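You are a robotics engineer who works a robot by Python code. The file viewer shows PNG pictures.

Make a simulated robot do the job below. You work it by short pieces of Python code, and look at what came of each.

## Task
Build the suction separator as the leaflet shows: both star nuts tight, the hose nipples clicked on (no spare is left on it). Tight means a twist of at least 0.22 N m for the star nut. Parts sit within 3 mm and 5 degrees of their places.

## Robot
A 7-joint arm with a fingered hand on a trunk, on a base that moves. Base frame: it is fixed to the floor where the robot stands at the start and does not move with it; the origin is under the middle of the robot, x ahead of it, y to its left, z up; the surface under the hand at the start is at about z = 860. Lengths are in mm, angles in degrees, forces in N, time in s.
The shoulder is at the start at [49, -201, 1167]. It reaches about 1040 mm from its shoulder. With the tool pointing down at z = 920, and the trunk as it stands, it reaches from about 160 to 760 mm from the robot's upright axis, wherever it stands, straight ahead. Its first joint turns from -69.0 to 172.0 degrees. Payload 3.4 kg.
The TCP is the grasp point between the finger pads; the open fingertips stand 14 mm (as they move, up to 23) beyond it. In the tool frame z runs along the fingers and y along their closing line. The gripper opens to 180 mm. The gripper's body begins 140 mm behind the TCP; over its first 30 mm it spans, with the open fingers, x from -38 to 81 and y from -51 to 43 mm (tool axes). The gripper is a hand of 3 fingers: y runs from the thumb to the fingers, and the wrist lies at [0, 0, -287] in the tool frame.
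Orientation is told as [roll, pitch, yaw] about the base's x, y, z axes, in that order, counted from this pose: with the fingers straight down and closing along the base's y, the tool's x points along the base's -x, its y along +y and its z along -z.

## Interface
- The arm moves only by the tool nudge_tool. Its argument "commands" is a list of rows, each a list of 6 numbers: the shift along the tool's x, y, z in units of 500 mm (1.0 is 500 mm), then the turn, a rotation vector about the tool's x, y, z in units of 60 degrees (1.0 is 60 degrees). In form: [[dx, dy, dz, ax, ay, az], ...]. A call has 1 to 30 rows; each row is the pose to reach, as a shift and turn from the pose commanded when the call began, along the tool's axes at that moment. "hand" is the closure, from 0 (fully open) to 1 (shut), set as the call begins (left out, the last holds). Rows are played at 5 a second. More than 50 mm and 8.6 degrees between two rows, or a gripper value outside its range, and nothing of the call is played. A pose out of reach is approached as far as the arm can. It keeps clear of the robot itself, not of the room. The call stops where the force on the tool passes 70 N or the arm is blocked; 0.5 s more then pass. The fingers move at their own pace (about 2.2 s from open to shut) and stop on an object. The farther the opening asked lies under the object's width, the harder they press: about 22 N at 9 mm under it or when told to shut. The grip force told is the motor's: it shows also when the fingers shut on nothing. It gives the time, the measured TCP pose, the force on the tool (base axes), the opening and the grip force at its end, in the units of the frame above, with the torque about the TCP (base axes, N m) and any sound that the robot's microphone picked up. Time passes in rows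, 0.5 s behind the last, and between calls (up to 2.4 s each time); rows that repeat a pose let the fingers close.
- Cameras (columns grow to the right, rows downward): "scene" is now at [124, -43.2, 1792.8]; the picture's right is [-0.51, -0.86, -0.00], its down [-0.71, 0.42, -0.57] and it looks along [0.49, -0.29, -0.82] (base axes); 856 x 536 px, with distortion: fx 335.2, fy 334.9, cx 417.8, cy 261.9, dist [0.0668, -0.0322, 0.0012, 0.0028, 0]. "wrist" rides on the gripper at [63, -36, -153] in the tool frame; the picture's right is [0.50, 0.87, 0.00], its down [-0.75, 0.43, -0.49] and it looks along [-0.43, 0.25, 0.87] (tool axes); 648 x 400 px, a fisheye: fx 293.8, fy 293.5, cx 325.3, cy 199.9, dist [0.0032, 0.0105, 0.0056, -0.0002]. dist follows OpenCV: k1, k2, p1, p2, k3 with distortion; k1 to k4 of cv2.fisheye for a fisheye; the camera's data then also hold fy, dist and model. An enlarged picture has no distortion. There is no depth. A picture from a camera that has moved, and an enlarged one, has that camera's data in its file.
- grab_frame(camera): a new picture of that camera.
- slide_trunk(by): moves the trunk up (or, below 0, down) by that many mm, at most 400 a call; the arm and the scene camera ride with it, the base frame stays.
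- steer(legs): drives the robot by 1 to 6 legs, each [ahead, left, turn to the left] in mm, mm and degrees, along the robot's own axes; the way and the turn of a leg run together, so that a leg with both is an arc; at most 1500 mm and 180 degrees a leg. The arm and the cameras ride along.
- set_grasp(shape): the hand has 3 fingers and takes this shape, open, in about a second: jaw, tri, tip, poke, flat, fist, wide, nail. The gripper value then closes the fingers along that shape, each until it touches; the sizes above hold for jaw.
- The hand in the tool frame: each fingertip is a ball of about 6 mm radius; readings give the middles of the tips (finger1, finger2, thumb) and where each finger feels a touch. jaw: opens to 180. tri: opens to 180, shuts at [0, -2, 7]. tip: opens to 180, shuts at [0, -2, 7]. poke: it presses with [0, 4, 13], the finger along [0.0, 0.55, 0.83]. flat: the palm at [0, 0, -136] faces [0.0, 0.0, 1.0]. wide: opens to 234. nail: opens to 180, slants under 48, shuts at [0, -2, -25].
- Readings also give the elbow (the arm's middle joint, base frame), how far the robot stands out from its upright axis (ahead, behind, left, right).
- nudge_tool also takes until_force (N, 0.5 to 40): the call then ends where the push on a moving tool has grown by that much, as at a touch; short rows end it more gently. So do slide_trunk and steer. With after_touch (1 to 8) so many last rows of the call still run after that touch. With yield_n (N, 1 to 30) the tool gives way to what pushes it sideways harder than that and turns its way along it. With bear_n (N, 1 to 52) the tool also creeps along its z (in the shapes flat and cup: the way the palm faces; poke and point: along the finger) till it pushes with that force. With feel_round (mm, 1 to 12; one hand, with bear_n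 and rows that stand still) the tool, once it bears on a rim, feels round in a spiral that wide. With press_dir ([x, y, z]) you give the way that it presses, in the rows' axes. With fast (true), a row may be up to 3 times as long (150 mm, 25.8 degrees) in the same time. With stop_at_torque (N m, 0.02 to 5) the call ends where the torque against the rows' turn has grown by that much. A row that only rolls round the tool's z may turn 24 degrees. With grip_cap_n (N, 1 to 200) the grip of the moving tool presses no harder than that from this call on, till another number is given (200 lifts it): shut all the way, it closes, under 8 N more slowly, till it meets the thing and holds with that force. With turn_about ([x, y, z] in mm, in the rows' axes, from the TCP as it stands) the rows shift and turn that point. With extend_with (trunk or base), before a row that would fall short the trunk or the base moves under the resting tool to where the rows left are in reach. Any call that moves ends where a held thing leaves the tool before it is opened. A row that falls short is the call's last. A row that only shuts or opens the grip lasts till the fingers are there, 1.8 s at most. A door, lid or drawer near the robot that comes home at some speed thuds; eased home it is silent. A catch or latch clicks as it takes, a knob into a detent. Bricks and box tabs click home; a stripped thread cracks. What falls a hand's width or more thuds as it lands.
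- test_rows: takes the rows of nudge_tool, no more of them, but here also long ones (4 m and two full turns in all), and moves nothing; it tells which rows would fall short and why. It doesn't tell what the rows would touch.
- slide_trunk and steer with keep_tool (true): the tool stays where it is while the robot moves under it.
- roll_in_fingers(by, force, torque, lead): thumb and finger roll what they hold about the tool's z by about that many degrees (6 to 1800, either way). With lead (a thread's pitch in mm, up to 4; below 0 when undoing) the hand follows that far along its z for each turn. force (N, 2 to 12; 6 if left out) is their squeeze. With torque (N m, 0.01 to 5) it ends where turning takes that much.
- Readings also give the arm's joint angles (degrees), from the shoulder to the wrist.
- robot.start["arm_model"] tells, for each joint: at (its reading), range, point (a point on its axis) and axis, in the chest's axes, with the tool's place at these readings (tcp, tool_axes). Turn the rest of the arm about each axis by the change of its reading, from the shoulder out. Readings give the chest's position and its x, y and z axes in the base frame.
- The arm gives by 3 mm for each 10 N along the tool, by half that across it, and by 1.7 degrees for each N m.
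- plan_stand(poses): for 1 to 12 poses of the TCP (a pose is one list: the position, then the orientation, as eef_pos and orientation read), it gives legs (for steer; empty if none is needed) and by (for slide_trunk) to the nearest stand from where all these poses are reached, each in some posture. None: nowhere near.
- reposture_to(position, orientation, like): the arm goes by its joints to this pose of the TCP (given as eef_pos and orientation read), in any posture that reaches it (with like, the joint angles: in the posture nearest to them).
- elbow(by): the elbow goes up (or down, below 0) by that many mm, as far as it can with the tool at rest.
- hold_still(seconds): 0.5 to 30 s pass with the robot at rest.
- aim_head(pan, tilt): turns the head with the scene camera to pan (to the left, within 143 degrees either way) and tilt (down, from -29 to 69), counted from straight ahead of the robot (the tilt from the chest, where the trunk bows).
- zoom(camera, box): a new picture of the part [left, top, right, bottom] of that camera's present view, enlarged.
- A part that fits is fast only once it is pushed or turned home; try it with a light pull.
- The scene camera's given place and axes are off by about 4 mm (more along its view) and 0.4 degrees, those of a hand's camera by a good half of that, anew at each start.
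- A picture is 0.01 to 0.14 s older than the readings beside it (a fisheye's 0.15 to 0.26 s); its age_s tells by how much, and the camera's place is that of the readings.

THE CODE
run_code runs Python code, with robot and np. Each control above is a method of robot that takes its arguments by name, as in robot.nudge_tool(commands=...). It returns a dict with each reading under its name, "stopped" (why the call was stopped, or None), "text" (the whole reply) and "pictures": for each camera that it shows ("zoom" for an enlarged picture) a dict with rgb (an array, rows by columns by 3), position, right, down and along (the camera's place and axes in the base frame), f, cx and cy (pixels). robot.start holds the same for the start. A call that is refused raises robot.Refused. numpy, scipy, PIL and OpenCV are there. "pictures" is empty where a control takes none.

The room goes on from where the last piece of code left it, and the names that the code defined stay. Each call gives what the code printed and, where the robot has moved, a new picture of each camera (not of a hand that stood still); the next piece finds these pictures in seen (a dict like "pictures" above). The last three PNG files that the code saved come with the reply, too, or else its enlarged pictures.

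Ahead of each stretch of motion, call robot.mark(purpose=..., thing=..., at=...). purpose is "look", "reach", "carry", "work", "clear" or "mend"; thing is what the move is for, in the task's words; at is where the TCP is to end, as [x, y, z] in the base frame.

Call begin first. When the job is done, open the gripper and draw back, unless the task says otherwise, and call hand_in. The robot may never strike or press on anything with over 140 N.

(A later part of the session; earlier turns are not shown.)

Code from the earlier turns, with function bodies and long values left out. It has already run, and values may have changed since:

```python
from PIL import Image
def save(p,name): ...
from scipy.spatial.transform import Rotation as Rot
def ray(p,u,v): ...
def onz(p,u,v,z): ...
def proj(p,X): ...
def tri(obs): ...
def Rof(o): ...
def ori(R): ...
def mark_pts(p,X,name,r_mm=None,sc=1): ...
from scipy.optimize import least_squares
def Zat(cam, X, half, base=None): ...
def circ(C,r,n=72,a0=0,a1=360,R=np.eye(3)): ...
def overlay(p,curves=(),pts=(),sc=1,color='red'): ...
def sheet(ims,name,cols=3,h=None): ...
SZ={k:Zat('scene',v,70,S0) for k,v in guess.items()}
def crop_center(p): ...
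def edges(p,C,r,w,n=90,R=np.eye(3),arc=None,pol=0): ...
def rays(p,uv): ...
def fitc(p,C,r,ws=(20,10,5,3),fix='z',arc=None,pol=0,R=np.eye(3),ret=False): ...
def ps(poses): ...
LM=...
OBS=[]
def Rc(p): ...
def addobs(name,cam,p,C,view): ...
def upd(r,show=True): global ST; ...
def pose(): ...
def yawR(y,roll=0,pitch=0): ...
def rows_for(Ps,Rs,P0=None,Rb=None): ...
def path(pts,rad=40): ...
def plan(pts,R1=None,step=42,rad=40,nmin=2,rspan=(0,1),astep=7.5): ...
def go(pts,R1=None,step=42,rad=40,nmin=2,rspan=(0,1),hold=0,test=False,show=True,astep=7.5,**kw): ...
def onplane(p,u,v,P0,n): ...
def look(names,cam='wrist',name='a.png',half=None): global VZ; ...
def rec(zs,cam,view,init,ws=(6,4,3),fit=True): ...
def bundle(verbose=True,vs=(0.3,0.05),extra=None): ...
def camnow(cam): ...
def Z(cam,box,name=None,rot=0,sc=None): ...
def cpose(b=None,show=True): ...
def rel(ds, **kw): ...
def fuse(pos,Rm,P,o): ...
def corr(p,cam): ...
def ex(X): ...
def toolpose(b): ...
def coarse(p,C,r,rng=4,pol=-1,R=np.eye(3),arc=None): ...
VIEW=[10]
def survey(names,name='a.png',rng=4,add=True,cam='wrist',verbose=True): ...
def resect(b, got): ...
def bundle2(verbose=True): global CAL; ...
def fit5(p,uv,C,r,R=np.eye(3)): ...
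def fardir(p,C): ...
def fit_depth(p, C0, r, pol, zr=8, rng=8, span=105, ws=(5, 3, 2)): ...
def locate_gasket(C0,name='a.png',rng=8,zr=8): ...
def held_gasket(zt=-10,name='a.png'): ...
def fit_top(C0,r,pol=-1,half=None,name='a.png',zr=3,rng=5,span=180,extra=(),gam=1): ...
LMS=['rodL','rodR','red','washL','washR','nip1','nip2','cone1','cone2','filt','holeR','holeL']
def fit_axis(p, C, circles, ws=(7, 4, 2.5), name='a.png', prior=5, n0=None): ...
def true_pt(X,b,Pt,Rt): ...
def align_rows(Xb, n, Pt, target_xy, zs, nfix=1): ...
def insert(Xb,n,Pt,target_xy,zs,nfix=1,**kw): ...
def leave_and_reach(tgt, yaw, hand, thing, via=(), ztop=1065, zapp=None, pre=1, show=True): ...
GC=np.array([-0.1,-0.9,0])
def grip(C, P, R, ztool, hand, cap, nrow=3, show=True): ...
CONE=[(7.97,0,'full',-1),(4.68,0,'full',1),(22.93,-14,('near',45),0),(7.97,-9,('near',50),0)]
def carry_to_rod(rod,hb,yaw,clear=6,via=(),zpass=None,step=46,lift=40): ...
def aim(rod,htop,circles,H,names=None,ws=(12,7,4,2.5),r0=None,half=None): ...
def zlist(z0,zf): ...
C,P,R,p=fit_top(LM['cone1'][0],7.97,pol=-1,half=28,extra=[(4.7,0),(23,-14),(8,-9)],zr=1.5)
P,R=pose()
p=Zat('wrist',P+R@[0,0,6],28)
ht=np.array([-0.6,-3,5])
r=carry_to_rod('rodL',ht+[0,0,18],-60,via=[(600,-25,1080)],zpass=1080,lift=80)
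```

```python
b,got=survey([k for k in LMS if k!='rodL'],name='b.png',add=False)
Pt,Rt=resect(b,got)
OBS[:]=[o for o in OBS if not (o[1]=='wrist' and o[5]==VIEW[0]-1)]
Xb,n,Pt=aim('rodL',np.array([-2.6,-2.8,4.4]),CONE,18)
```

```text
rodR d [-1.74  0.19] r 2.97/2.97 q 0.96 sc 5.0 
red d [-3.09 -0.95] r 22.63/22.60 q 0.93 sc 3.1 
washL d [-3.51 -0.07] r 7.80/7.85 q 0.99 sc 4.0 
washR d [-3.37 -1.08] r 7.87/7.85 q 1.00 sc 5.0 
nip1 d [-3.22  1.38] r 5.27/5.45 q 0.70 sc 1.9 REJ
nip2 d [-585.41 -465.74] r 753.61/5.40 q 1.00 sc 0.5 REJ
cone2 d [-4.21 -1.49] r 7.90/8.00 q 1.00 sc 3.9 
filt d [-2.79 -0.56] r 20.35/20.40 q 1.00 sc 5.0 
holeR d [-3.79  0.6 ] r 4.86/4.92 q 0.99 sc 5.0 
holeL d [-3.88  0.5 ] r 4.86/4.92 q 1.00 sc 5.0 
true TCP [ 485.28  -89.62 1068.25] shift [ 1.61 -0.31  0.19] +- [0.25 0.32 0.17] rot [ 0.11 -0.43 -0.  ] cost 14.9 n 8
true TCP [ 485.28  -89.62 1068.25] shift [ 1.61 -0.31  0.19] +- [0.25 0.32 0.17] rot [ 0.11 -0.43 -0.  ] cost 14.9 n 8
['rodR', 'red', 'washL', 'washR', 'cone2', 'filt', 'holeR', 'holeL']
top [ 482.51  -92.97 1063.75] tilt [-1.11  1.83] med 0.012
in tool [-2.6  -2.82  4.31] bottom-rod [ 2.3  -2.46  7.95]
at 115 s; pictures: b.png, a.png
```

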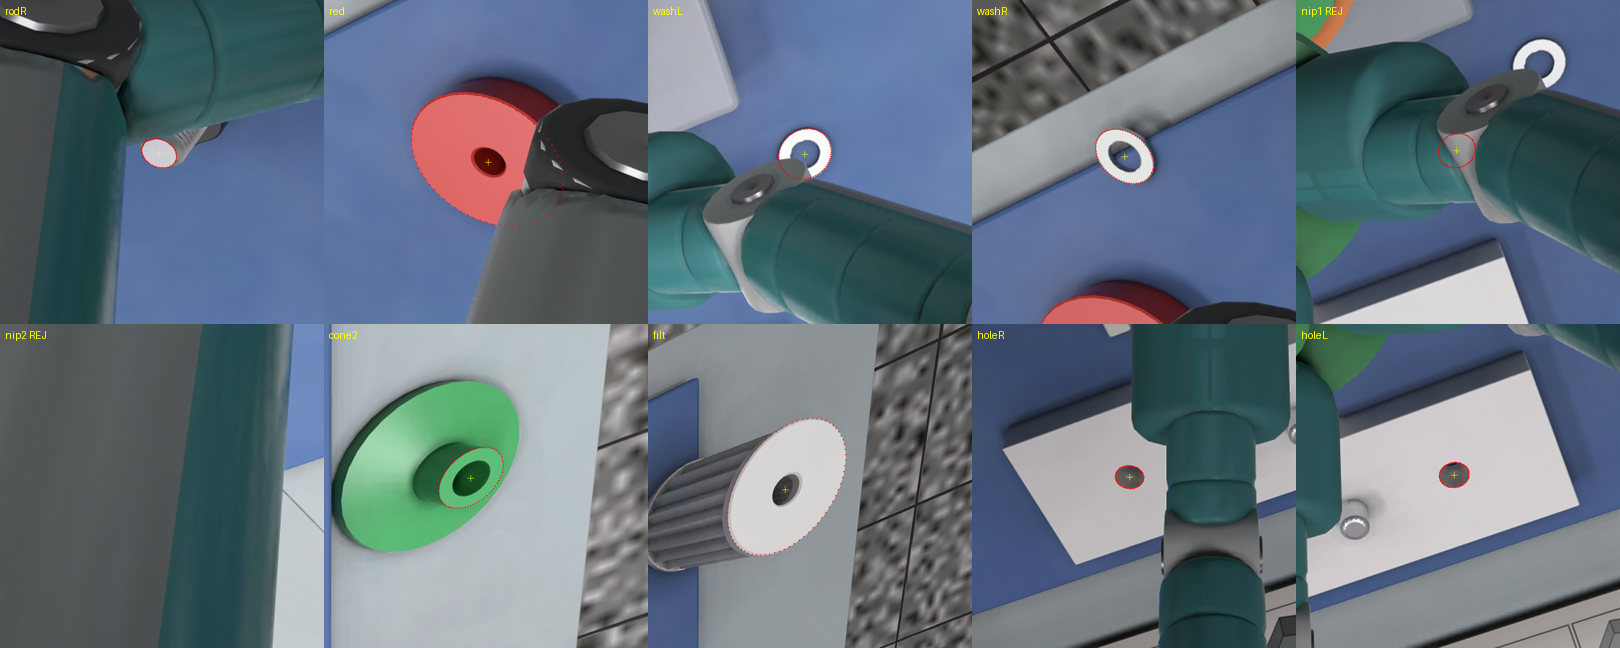

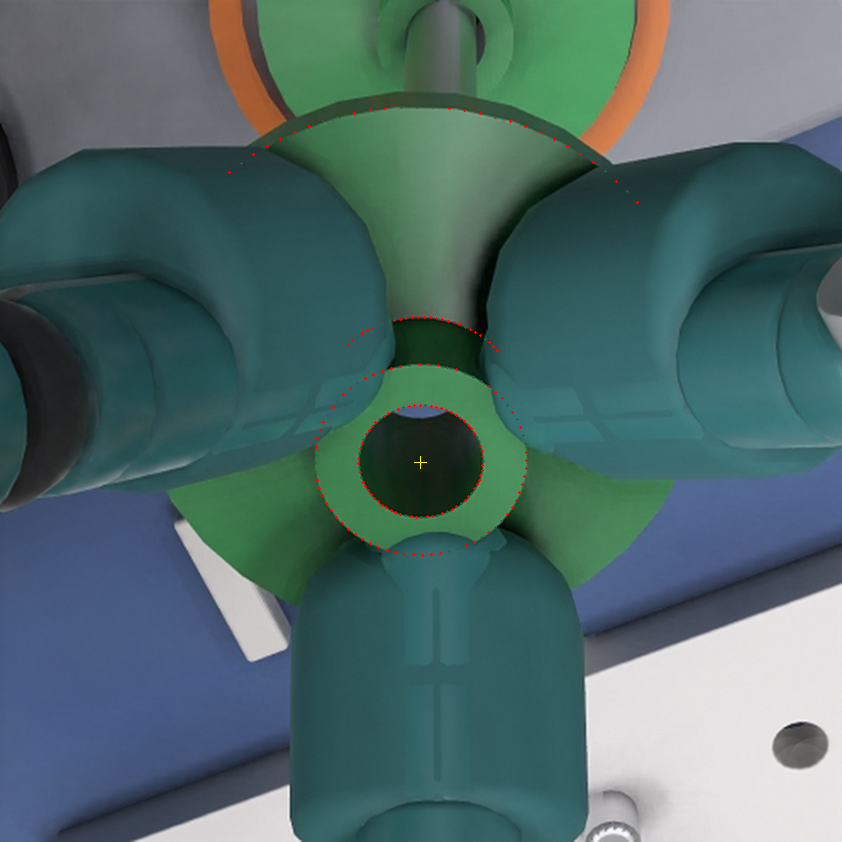

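```python
def resect(b,got):
    ks=list(got); o=b['position']
    def res(x):
        Rw=Rot.from_rotvec(np.radians(x[3:])).as_matrix(); out=[]
        for k in ks:
            d=got[k][1]-o; d=Rw@d/np.linalg.norm(d); e=LM[k][0]-(o+x[:3]); L=np.linalg.norm(e)
            out+=list((e-d*L)/(0.08 if k.startswith('rod') else 0.25))
        return np.r_[out,x[:3]/1.5,x[3:]/0.2]
    s=least_squares(res,np.zeros(6),loss='soft_l1',f_scale=2); cov=np.sqrt(np.diag(np.linalg.inv(s.jac.T@s.jac)))
    P,R=toolpose(b); Rw=Rot.from_rotvec(np.radians(s.x[3:])).as_matrix()
    Pt=o+s.x[:3]+Rw@(P-o)
    print('true TCP',Pt,'shift',Pt-P,'+-',cov[:3],'rot',s.x[3:],'cost %.1f'%s.cost,'n',len(ks))
    return Pt,Rw@R
def aim(rod,htop,circles,H,names=None,ws=(12,7,4,2.5),r0=None,half=None,rng=3):
    b,got=survey([k for k in (names or LMS) if k!=rod],name=None,verbose=False,add=False)
    Pt,Rt=resect(b,got); print(list(got))
    P,R=toolpose(b); C=P+R@htop
    p=Zat('wrist',C-[0,0,H/3],half or max(c[0] for c in circles)*1.2+4,b)
    C,sc=coarse(p,C,circles[0][0],rng=rng,pol=circles[0][3])
    c,n=fit_axis(p,C,circles,ws=ws)
    Xb=true_pt(c-H*n,b,Pt,Rt); n=Rt@R.T@n; print('in tool',R.T@(c-P),'bottom-rod',Xb-LM[rod][0],'n',n)
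    return Xb,n,Pt
Xb,n,Pt=aim('rodL',np.array([-2.6,-2.8,4.4]),CONE,18)
robot.mark(purpose='carry',thing='green cone',at=[483,-87,978])
r=insert(Xb,n,Pt,LM['rodL'][0],[Xb[2]-1]+zlist(Xb[2],956),until_force=4)
```

```text
true TCP [ 485.2   -89.78 1068.17] shift [ 1.54 -0.47  0.1 ] +- [0.2  0.31 0.16] rot [ 0.14 -0.47  0.01] cost 3.8 n 8
['rodR', 'red', 'washL', 'washR', 'cone2', 'filt', 'holeR', 'holeL']
top [ 482.51  -92.97 1063.74] tilt [-1.13  1.82] med 0.012
in tool [-2.6  -2.82  4.32] bottom-rod [ 2.25 -2.62  7.85] n [0.02 0.02 1.  ]
t: 119.6
eef_pos: [481.3, -87.5, 978.8]
orientation: [1.7, -0.1, -59.8]
contact_force: [-1.0, 0.2, 1.7]
torque: [0.02, -0.02, 0.03]
finger_gap: 11.6
grip_force: 4.1
fingertips: [[8.0, 5.3, 7.3], [-12.8, 5.0, 6.3], [-0.1, -13.3, 6.9]]
touch: [[5.0, 4.3, 9.5], [-9.2, 3.1, 8.1], [-0.1, -8.4, 6.4]]
joint angles: [113.2, 27.1, -87.6, 133.9, 106.9, -86.5, 76.3]
joints allow a turn about the tool's z of: [100.0, -250.0]
robot x, y, heading: [90.9, -108.1, -0.3]
chest position: [123.8, -111.4, 1168.1]
at 120 s; pictures: scene, wrist, a.png
```

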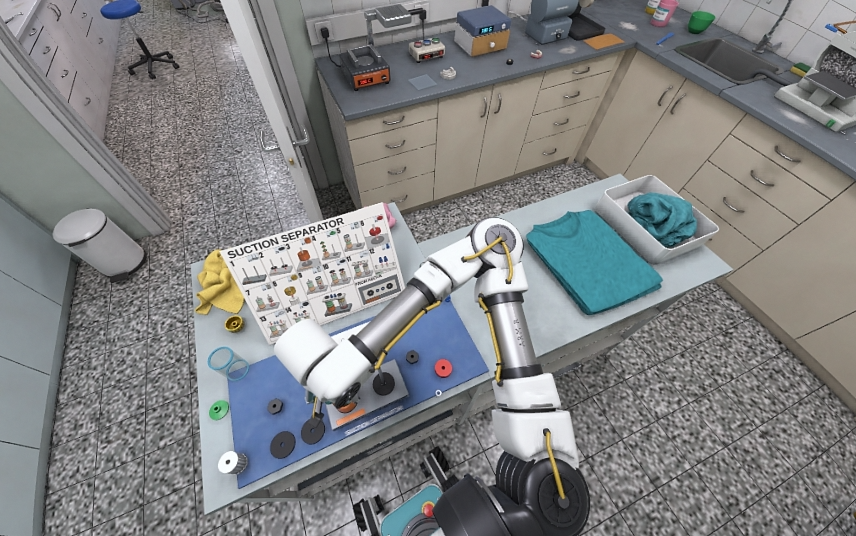

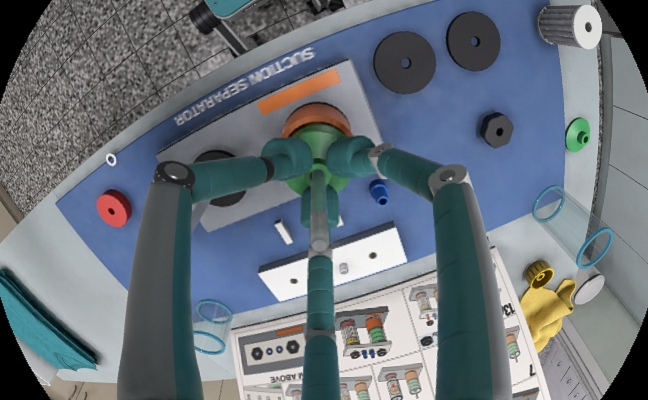

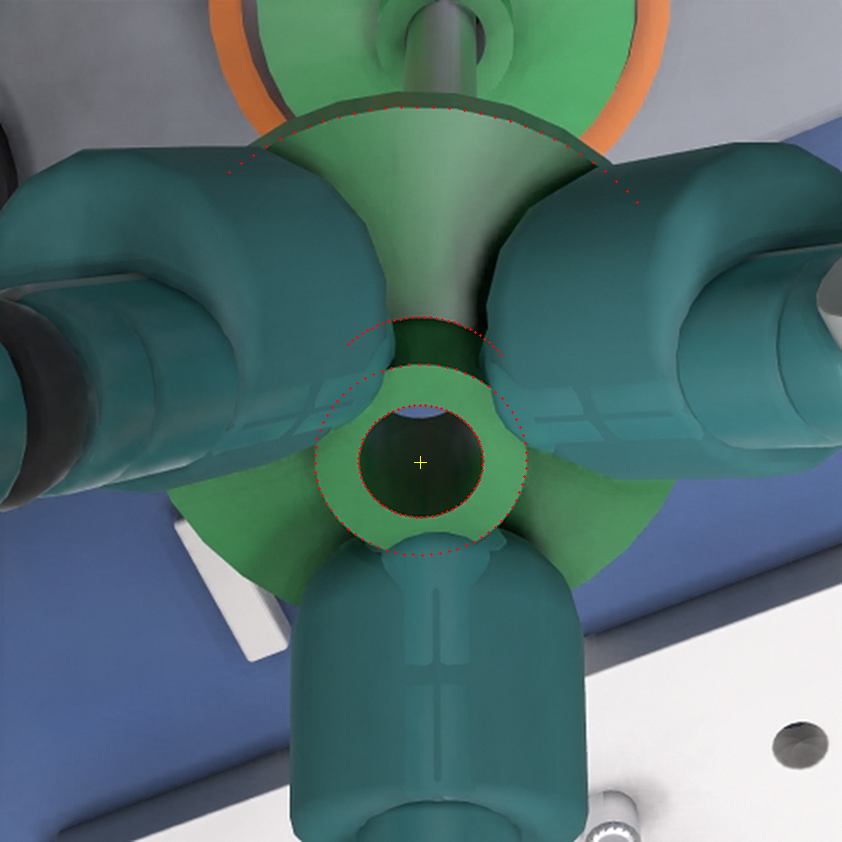

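```python
bs=camnow('scene')
pT=Zat('scene',[713,127,920],75,bs); pS=Zat('scene',[638,-365,900],55,bs); pY=Zat('scene',[850,102,875],45,bs)
save(pT,'a.png');save(pS,'b.png');save(pY,'c.png')
tgt=LM['cone2'][0]+[0,0,5]
go([[483,-87,1060],[600,150,1060],[tgt[0],tgt[1],990],tgt],yawR(-10),rad=60,test=True)
```

```text
15 every row is in reach
fingertips at the last pose, as now bent (base frame): [[631.0, 200.0, 873.0], [650.0, 197.0, 874.0], [635.0, 181.0, 874.0]]
at 120 s; pictures: scene, wrist, a.png, b.png, c.png
```

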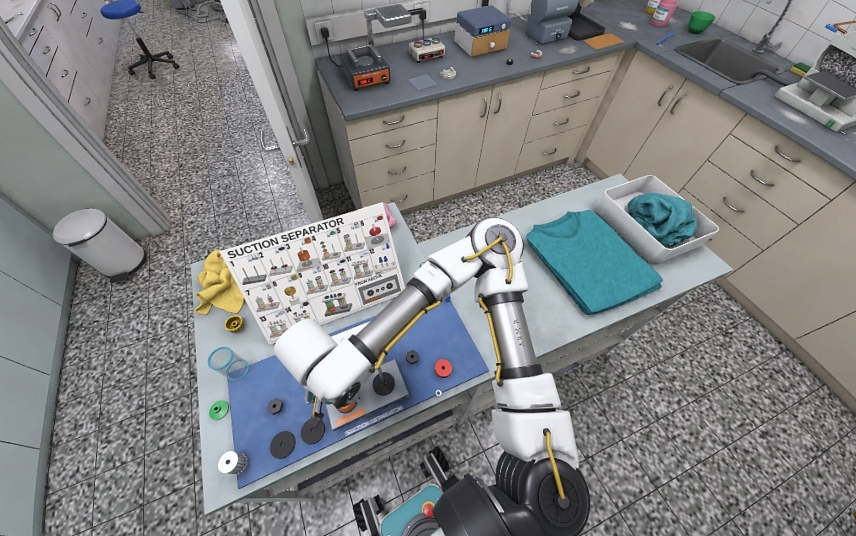

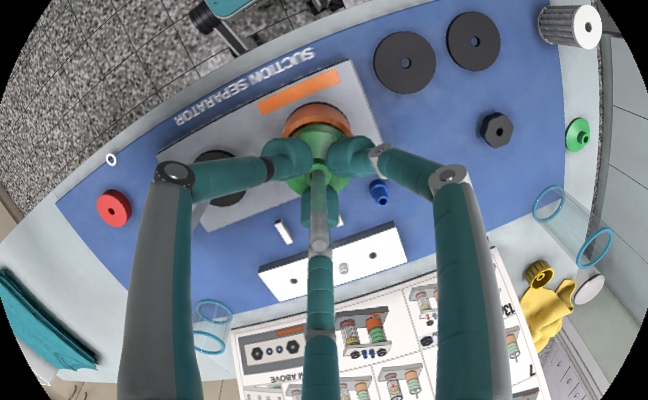

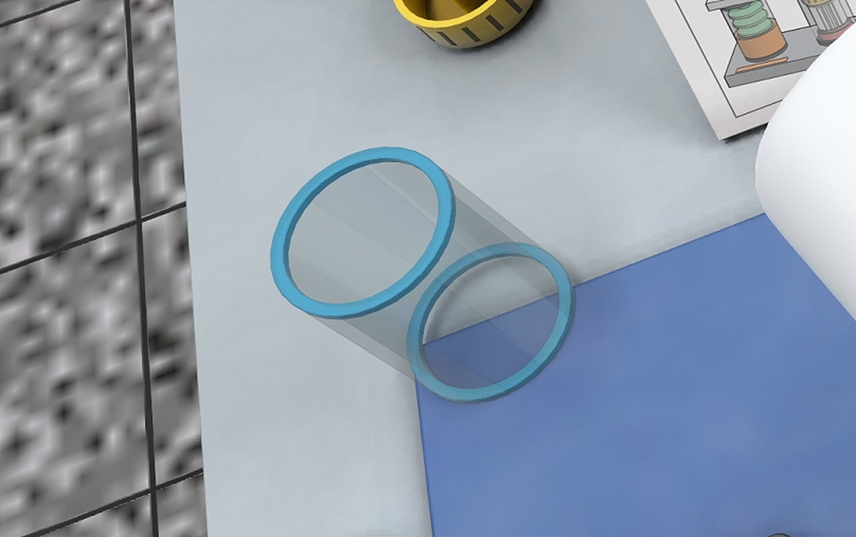

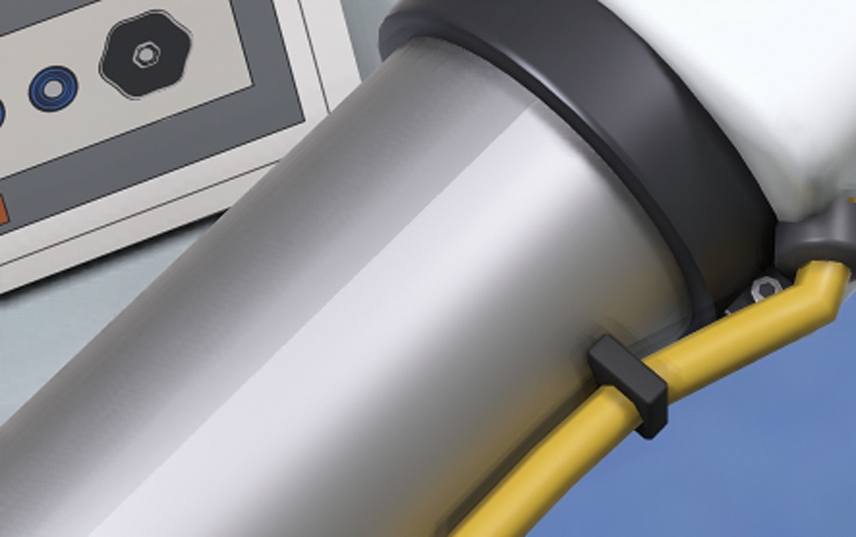

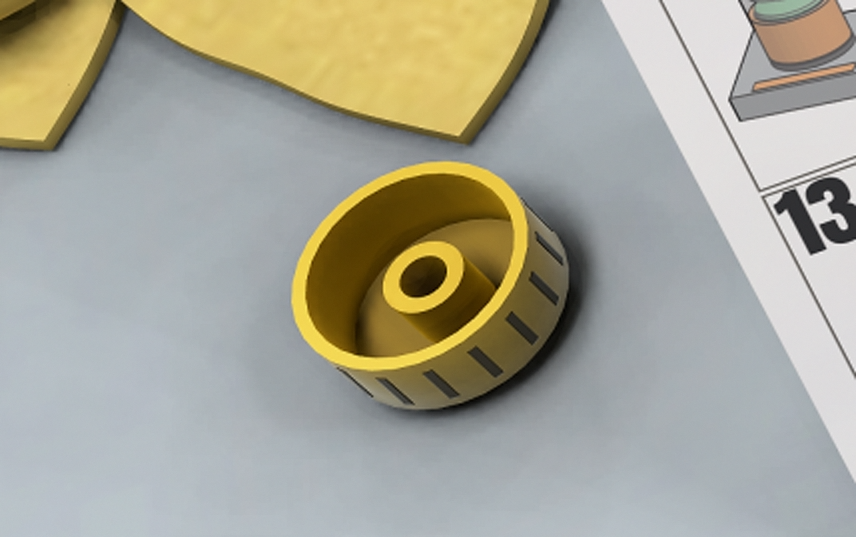

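```python
Cb,rb,q=fitc(pT,onz(pT,491,322,869),28.4,ws=(6,3),pol=0); print(Cb,rb,q)
for z in (965,970,975):
    Ct,rt,q=fitc(pT,onz(pT,363,233,z),28.4,ws=(6,3),pol=1); print(Ct,rt,q)
for z in (882,886,890):
    Cy,ry,q=fitc(pY,onz(pY,409,266,z),23.4,ws=(6,3),pol=0); print('yel',Cy,ry,q)
Cyb,ry,q=fitc(pY,onz(pY,453,305,860),23,ws=(10,6,3),pol=0,arc=(150,260)); print('yel bottom',Cyb,ry,q)
print('cloth corner',onz(pY,466,143,862),'leaflet edge',onz(pY,856,480,880))
```

```text
[711.92 128.81 869.  ] 28.559098013217962 1.0
[711.02 128.47 965.  ] 29.414119345390272 0.8111111111111111
[708.02 126.79 970.  ] 29.23771430801604 0.8111111111111111
[705.01 125.11 975.  ] 29.058994114287295 0.7888888888888889
yel [848.53 102.96 882.  ] 23.26055369781454 1.0
yel [845.74 101.84 886.  ] 23.157797021995275 1.0
yel [842.95 100.73 890.  ] 23.05487470385248 1.0
yel bottom [849.72 103.39 860.  ] 23.17784312775019 1.0
cloth corner [884.9   91.39 862.  ] leaflet edge [756.39  37.62 880.  ]
at 120 s; pictures: none, as the robot has not moved
```

```python
LMS.remove('cone2')
tgt=LM['cone2'][0]+[0,0,5]
leave_and_reach(tgt,-10,0.78,'green cone',ztop=1060)
p=Zat('wrist',[481.4,-91,965],45); save(p,'c.png')
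r=go([[600,165,1060],[tgt[0],tgt[1],990],tgt],yawR(-10),rad=60)
C,P,R,p=fit_top(LM['cone2'][0],7.97,pol=-1,half=28,extra=[(4.7,0),(23,-14),(8,-9)],zr=1.5)
c,n=fit_axis(p,C,CONE[:2]+[(22.93,-14,('far',100),0),(22.93,-14,('near',35),0)],prior=0.01); print(R.T@(c-P))
```

```text
t: 125.4
eef_pos: [637.8, 193.8, 882.1]
orientation: [-0.1, 0.2, -10.2]
contact_force: [0.3, -0.6, 1.7]
torque: [-0.02, 0.01, 0.0]
finger_gap: 40.0
grip_force: 0.1
fingertips: [[23.2, 12.9, 7.3], [-23.3, 13.3, 6.6], [-0.4, -26.5, 7.5]]
touch: [-, -, [-1.3, -27.8, 14.4]]
joint angles: [99.4, -20.8, -93.9, 61.2, 95.8, -87.2, 2.0]
joints allow a turn about the tool's z of: [170.0, -170.0]
robot x, y, heading: [91.0, -108.2, -0.3]
chest position: [123.3, -107.0, 1167.2]
centre [637.31 193.32 877.87] q 0.98 tool [ 0.64 -0.76  4.19]
top [637.34 193.31 877.84] tilt [-0. -0.] med 0.017
[ 0.61 -0.76  4.22]
at 125 s; pictures: scene, wrist, c.png, a.png
```

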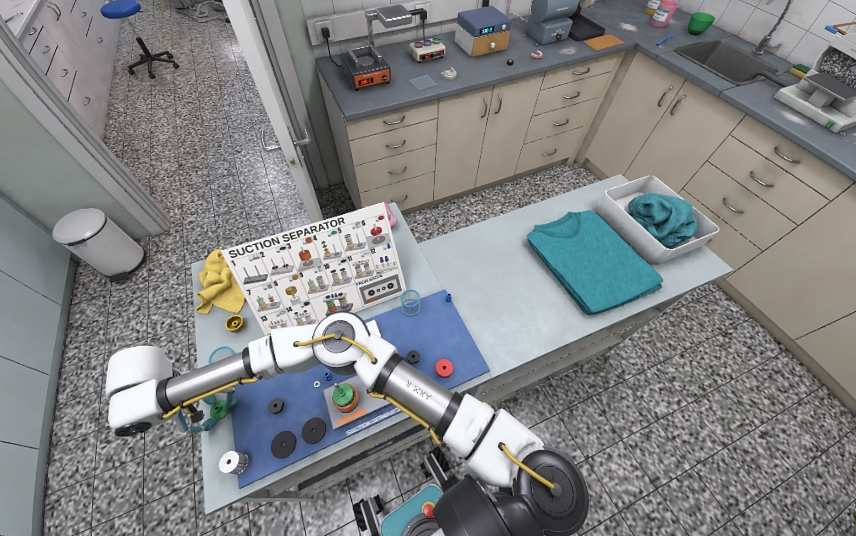

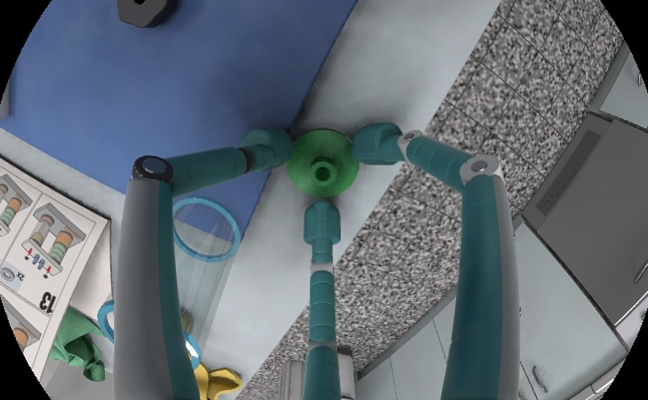

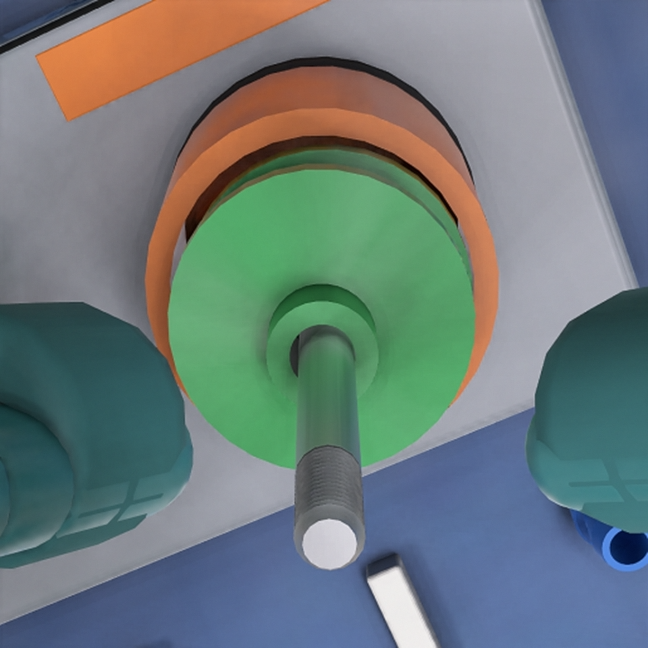

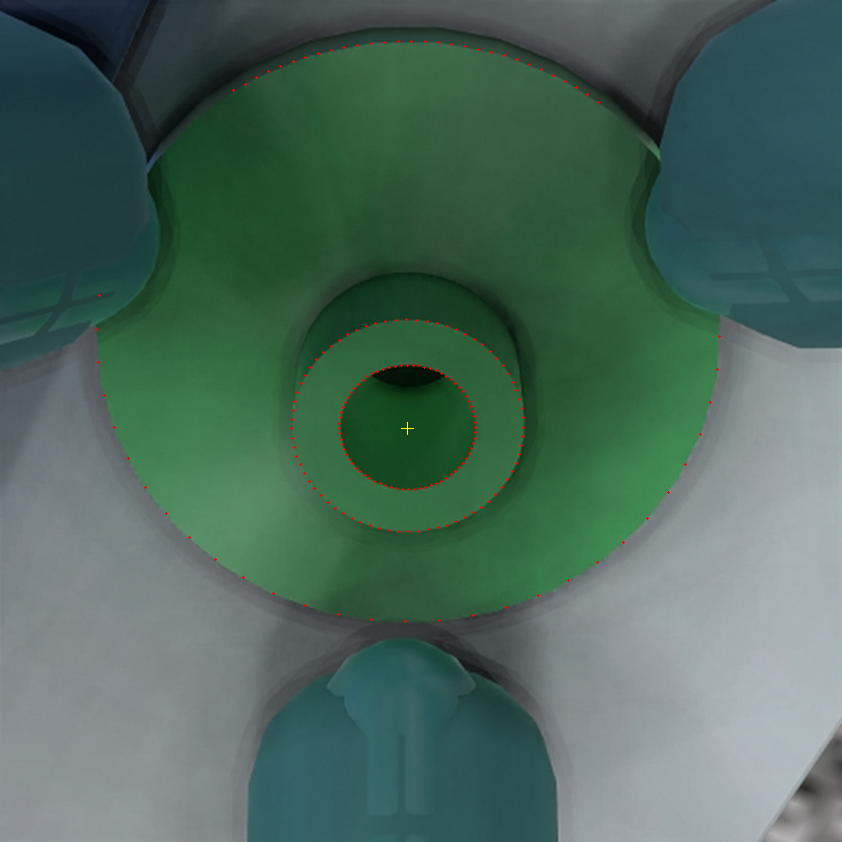

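```python
r=grip(c,P,R,6.0,0.985,6,nrow=6)
if r['grip_force']>3:
    robot.mark(purpose='carry',thing='green cone',at=[481.4,-91,1066])
    ht=GC+[0,0,5]
    r=carry_to_rod('rodL',ht+[0,0,18],-60,via=[(600,150,1080)],zpass=1080,lift=120)
    Xb,n,Pt=aim('rodL',ht,CONE,18,rng=4)
```

```text
t: 127.6
eef_pos: [638.2, 193.2, 884.5]
orientation: [-0.1, 0.4, -10.3]
contact_force: [0.4, 0.0, -0.2]
mean force: [0.15, -0.11, 0.17]
torque: [0.01, 0.01, 0.0]
finger_gap: 13.4
grip_force: 6.0
fingertips: [[11.6, 6.5, 7.4], [-10.5, 5.7, 7.4], [0.0, -12.1, 6.7]]
touch: [[6.6, 4.4, 6.6], [-5.7, 2.8, 7.3], [1.1, -7.9, 5.8]]
joint angles: [99.6, -20.5, -93.7, 61.7, 95.8, -87.3, 2.2]
joints allow a turn about the tool's z of: [170.0, -170.0]
robot x, y, heading: [90.9, -108.1, -0.3]
chest position: [123.4, -107.1, 1167.2]
t: 131.6
eef_pos: [480.8, -90.4, 1064.6]
orientation: [0.1, 0.0, -59.8]
contact_force: [0.0, -0.6, -0.1]
torque: [0.01, 0.01, 0.0]
finger_gap: 13.6
grip_force: 6.1
fingertips: [[10.5, 6.1, 6.4], [-9.5, 6.0, 7.2], [0.1, -11.9, 6.9]]
touch: [[6.9, 5.8, 7.0], [-5.8, 4.1, 7.0], [1.3, -7.2, 6.0]]
joint angles: [120.6, 26.4, -80.6, 126.4, 120.1, -92.8, 72.3]
joints allow a turn about the tool's z of: [140.0, -250.0]
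robot x, y, heading: [90.9, -108.1, -0.3]
chest position: [124.0, -110.4, 1166.9]
true TCP [ 481.69  -90.79 1064.55] shift [ 0.54 -0.65 -0.26] +- [0.21 0.32 0.19] rot [ 0.12 -0.08 -0.03] cost 1.7 n 6
['rodR', 'red', 'washR', 'filt', 'holeR', 'holeL']
top [ 479.77  -89.27 1060.25] tilt [-0.87  0.19] med 0.013
in tool [ 1.45 -0.76  4.56] bottom-rod [-1.14  0.98  4.  ] n [0.   0.01 1.  ]
at 132 s; pictures: scene, wrist, a.png
```

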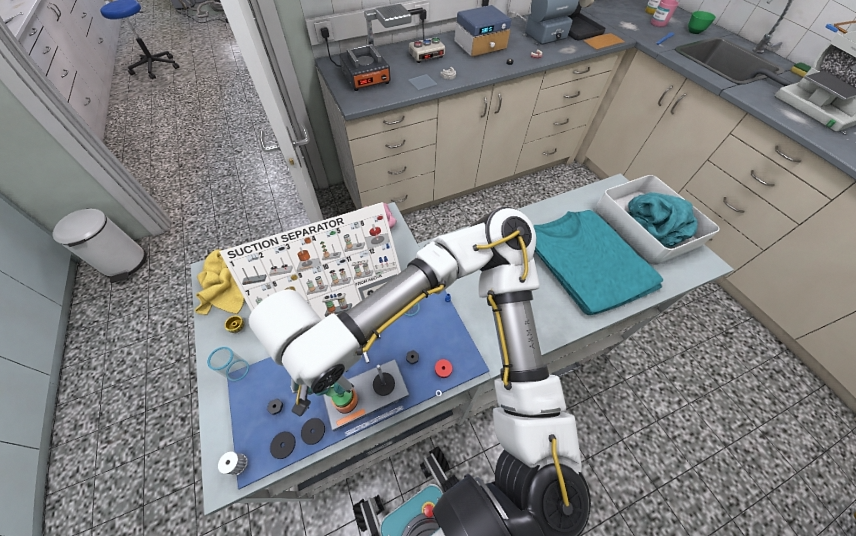

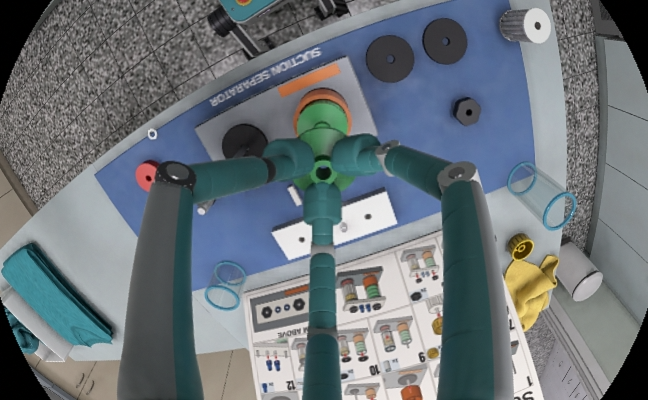

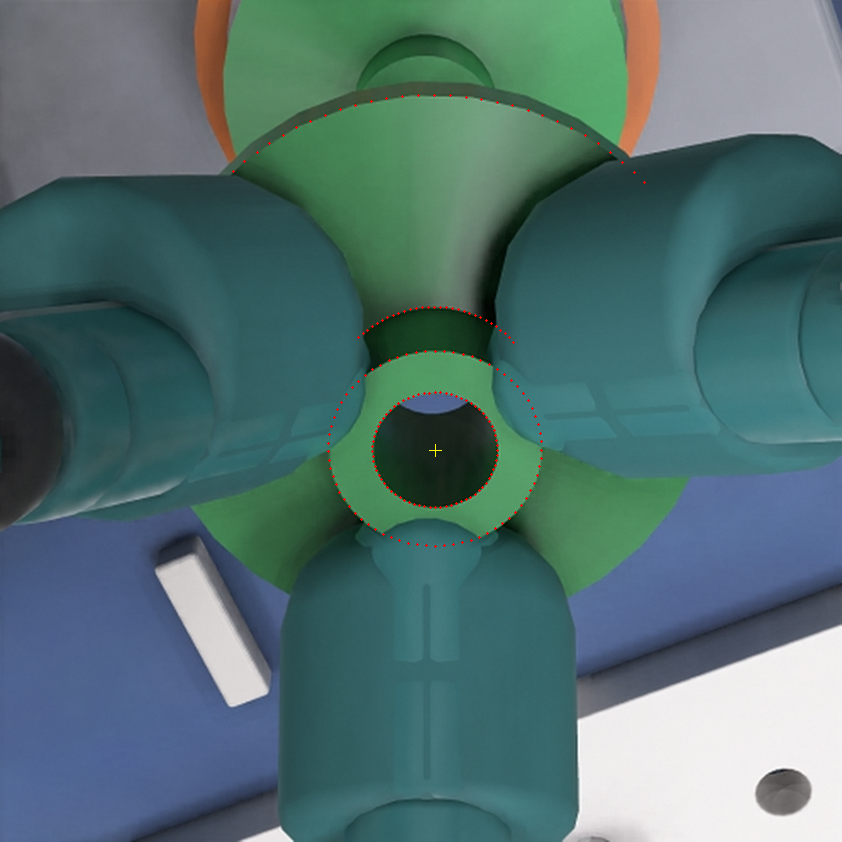

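```python
robot.mark(purpose='carry',thing='green cone',at=[483,-91.7,996])
r=insert(Xb,n,Pt,LM['rodL'][0],[Xb[2]-0.5,1040.5]+zlist(Xb[2],974)[1:],until_force=4)
b,got=survey(LMS,name=None,verbose=False,add=False); Pt,Rt=resect(b,got)
pS=Zat('wrist',[638,-365,900],60,b); save(pS,'a.png')
pS0=corr(SZ['tubeS'],'scene')
Ct,rt,q=fitc(pS0,onz(pS0,271+160,205,923.4),28.4,ws=(6,3),pol=0); print(Ct,rt,q)
Cb,rt,q=fitc(pS0,onz(pS0,269+160,328,869),28.4,ws=(6,3),pol=0); print(Cb,rt,q)
overlay(pS,[circ(Ct-(Pt-toolpose(b)[0]),28.4),circ(Cb-(Pt-toolpose(b)[0]),28.4)]).save('a.png')
```

```text
t: 136.2
eef_pos: [483.4, -92.1, 995.5]
orientation: [0.8, 0.6, -59.8]
contact_force: [-0.7, 0.3, 2.2]
torque: [0.0, 0.01, -0.02]
finger_gap: 12.6
grip_force: 5.4
fingertips: [[10.5, 7.1, 6.8], [-9.9, 5.1, 6.9], [-0.6, -10.7, 6.3]]
touch: [[6.4, 4.6, 6.3], [-6.6, 3.9, 8.1], [0.2, -6.6, 7.4]]
joint angles: [114.4, 27.8, -85.6, 132.3, 110.4, -87.9, 74.6]
joints allow a turn about the tool's z of: [140.0, -250.0]
robot x, y, heading: [91.0, -108.1, -0.3]
chest position: [123.9, -110.5, 1167.0]
true TCP [483.21 -91.92 995.82] shift [-0.19  0.13  0.19] +- [0.18 0.13 0.17] rot [ 0.02 -0.13 -0.06] cost 1.6 n 7
[ 637.81 -364.07  923.4 ] 28.662478273417275 0.8333333333333334
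[ 636.76 -363.32  869.  ] 28.537555852347857 0.9294117647058824
at 136 s; pictures: scene, wrist, a.png
```

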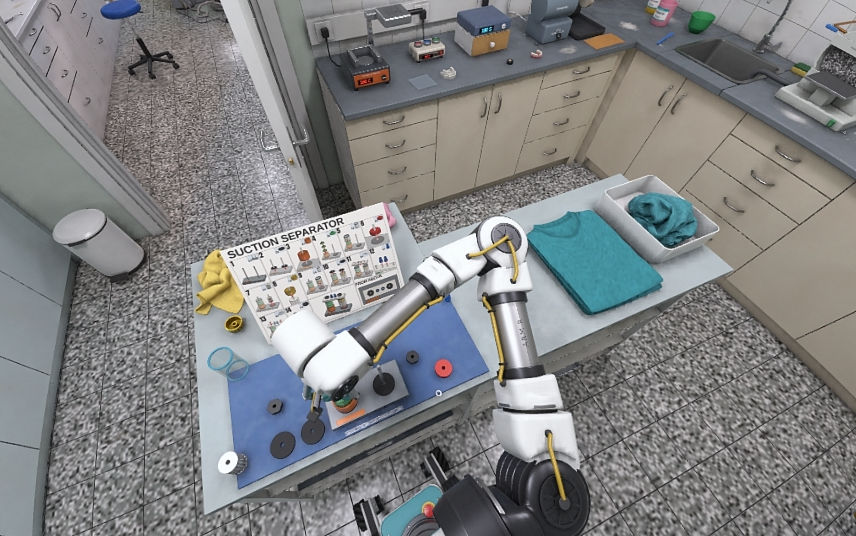

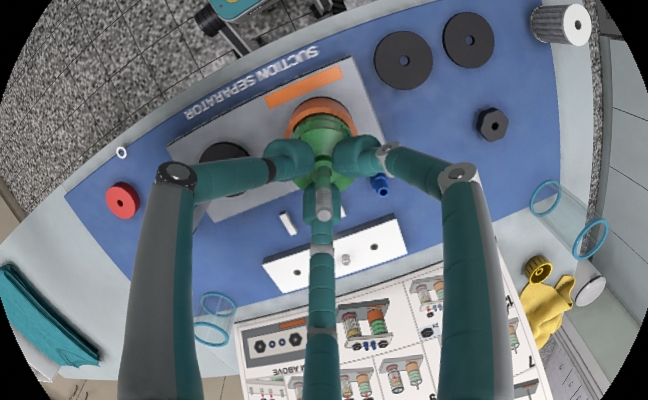

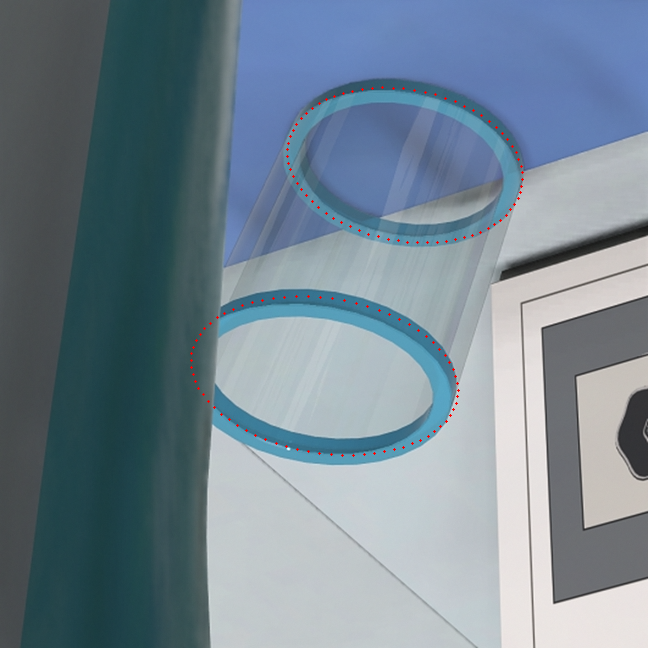

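```python
TS=np.array([637,-363.5,925.5])
tgt=TS+[0,0,-5]
leave_and_reach(tgt,-60,0.56,'short clear tube',ztop=1068)
p=Zat('wrist',[481.4,-91,980],45); save(p,'c.png')
r=go([[590,-280,1070],[tgt[0],tgt[1],1010],tgt],yawR(-60),rad=70)
b=camnow('wrist'); P,R=toolpose(b); p=Zat('wrist',TS-[0,0,15],42,b); Image.fromarray(p['rgb']).resize((1100,1100),Image.LANCZOS).save('b.png')
C,q=fit_depth(p,TS,24.42,-1,zr=3,rng=5,span=180); print(C,q,R.T@(C-P))
overlay(p,[circ(C,24.42),circ(C,28.41),circ(C-[0,0,58],28.41)],sc=1.3).save('a.png')
```

```text
t: 141.9
eef_pos: [636.3, -362.8, 919.5]
orientation: [0.0, 0.2, -59.8]
contact_force: [0.4, -0.1, 0.4]
torque: [-0.01, 0.03, -0.02]
finger_gap: 79.3
grip_force: 0.0
fingertips: [[39.5, 23.0, 6.8], [-40.0, 22.7, 6.9], [-0.2, -45.9, 7.7]]
joint angles: [100.9, 57.5, -90.2, 117.4, 94.5, -92.6, 29.7]
joints allow a turn about the tool's z of: [140.0, -200.0]
robot x, y, heading: [90.9, -108.1, -0.3]
chest position: [122.2, -113.5, 1170.6]
[ 633.69 -361.45  921.75] 0.9090909090909091 [ 2.75 -1.73 -2.1 ]
at 142 s; pictures: scene, wrist, c.png, b.png, a.png
```

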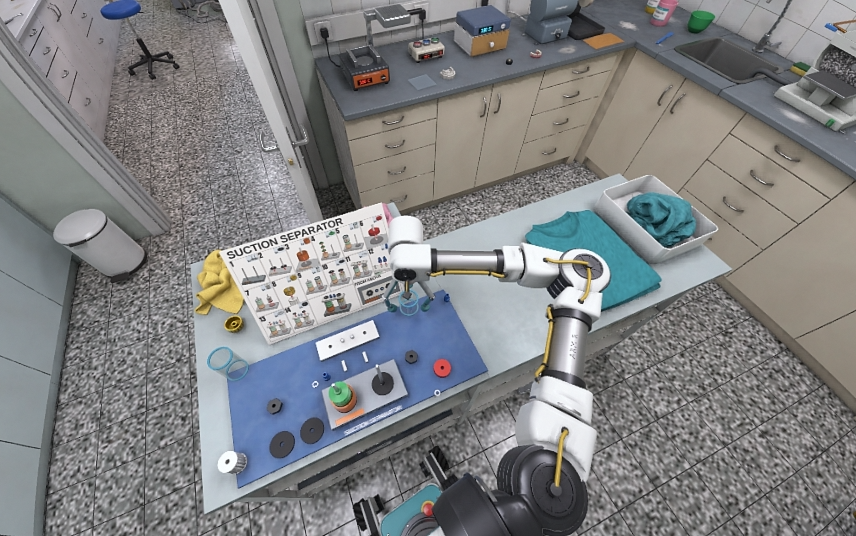

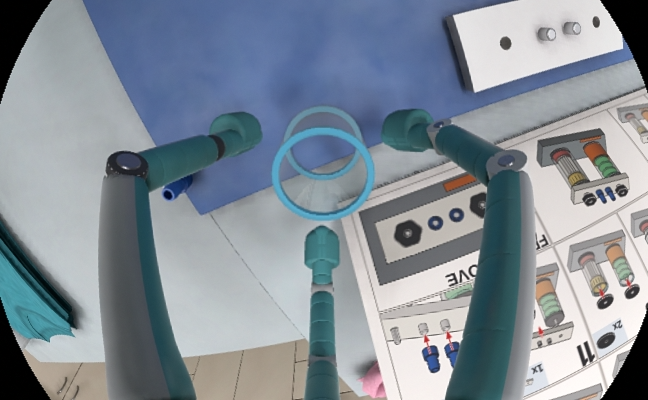

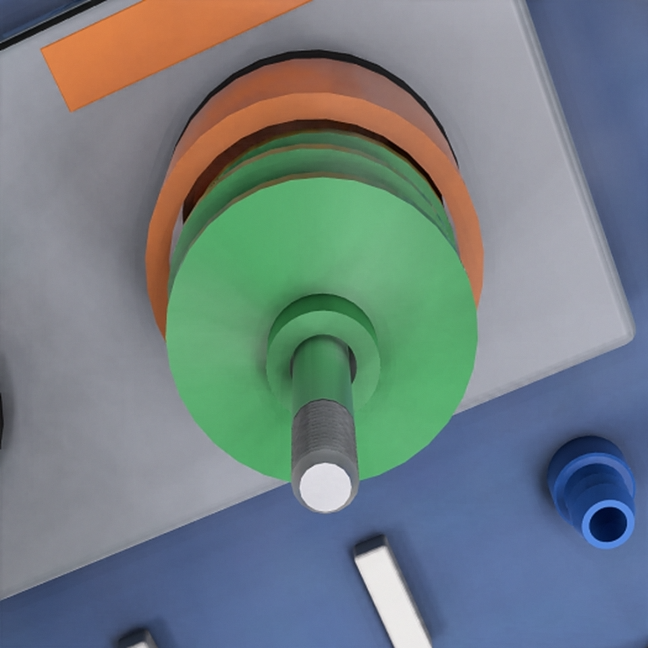

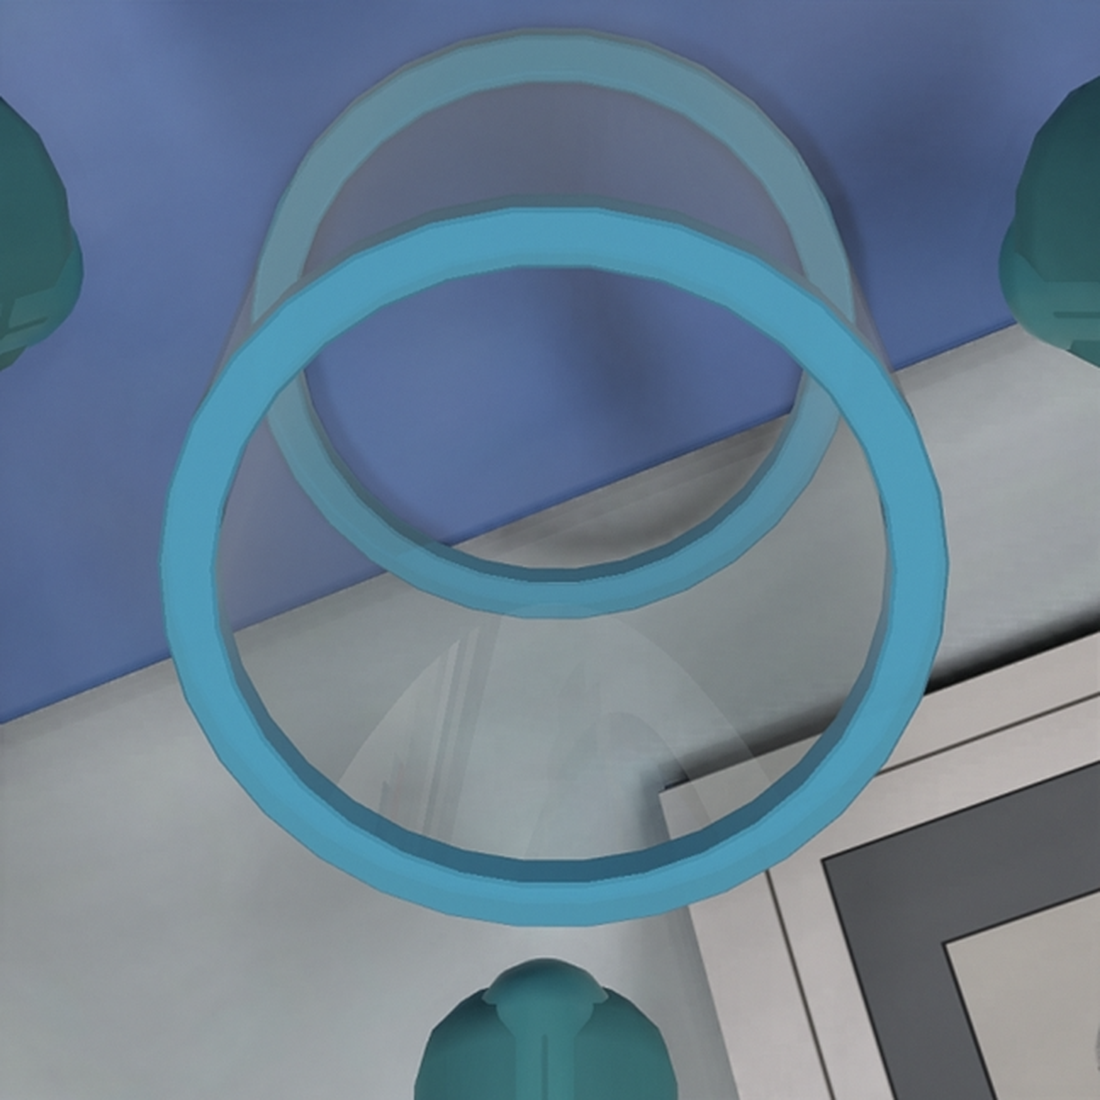

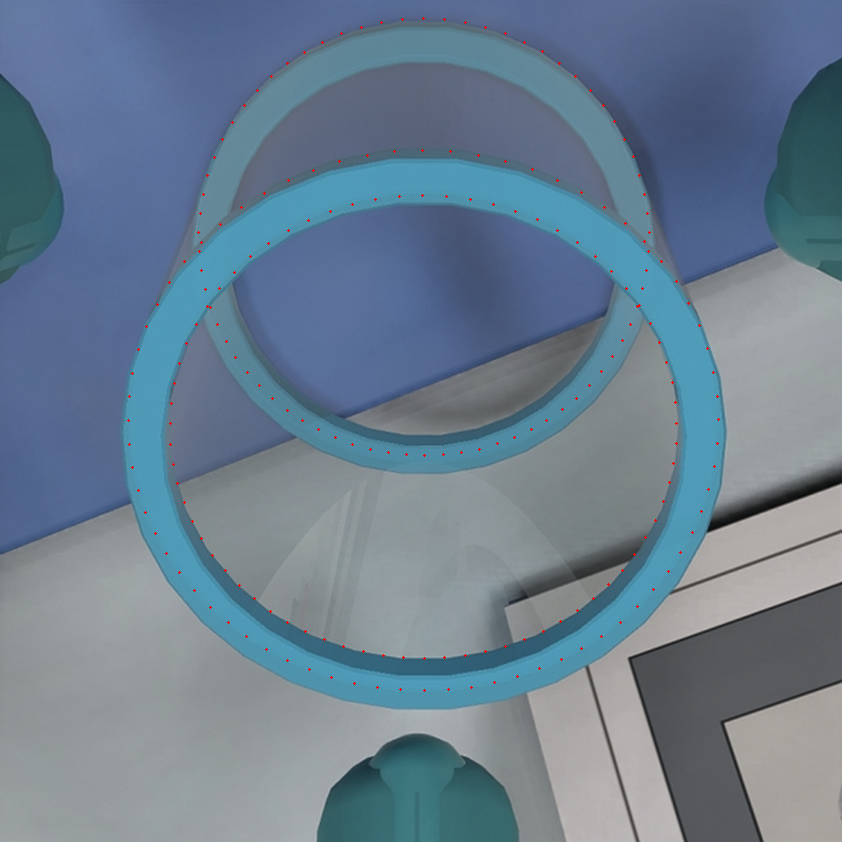

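```python
C0=onz(p,553*648/1100,590*648/1100,925)
TOPR=[(28.41,0,('far',95),0),(24.42,0,('near',85),0),(24.42,-3,('far',55),0)]
c,n=fit_axis(p,C0,TOPR,ws=(10,5,3),prior=0.01); print(R.T@(c-P))
for uv,rr,sgn in [((550,28),28.41,-1),((553,619),28.41,1)]:
    d=ray(p,uv[0]*648/1100,uv[1]*648/1100); o=p['position']; hd=(c-o)[:2]; L=np.linalg.norm(hd)+sgn*rr
    print(c[2]-(o[2]+d[2]*L/np.linalg.norm(d[:2])))
```

```text
top [ 633.08 -361.13  926.21] tilt [ 0. -0.] med 0.092
[ 3.35 -2.1  -6.56]
57.37414218591789
55.290508586064334
at 142 s; pictures: a.png
```

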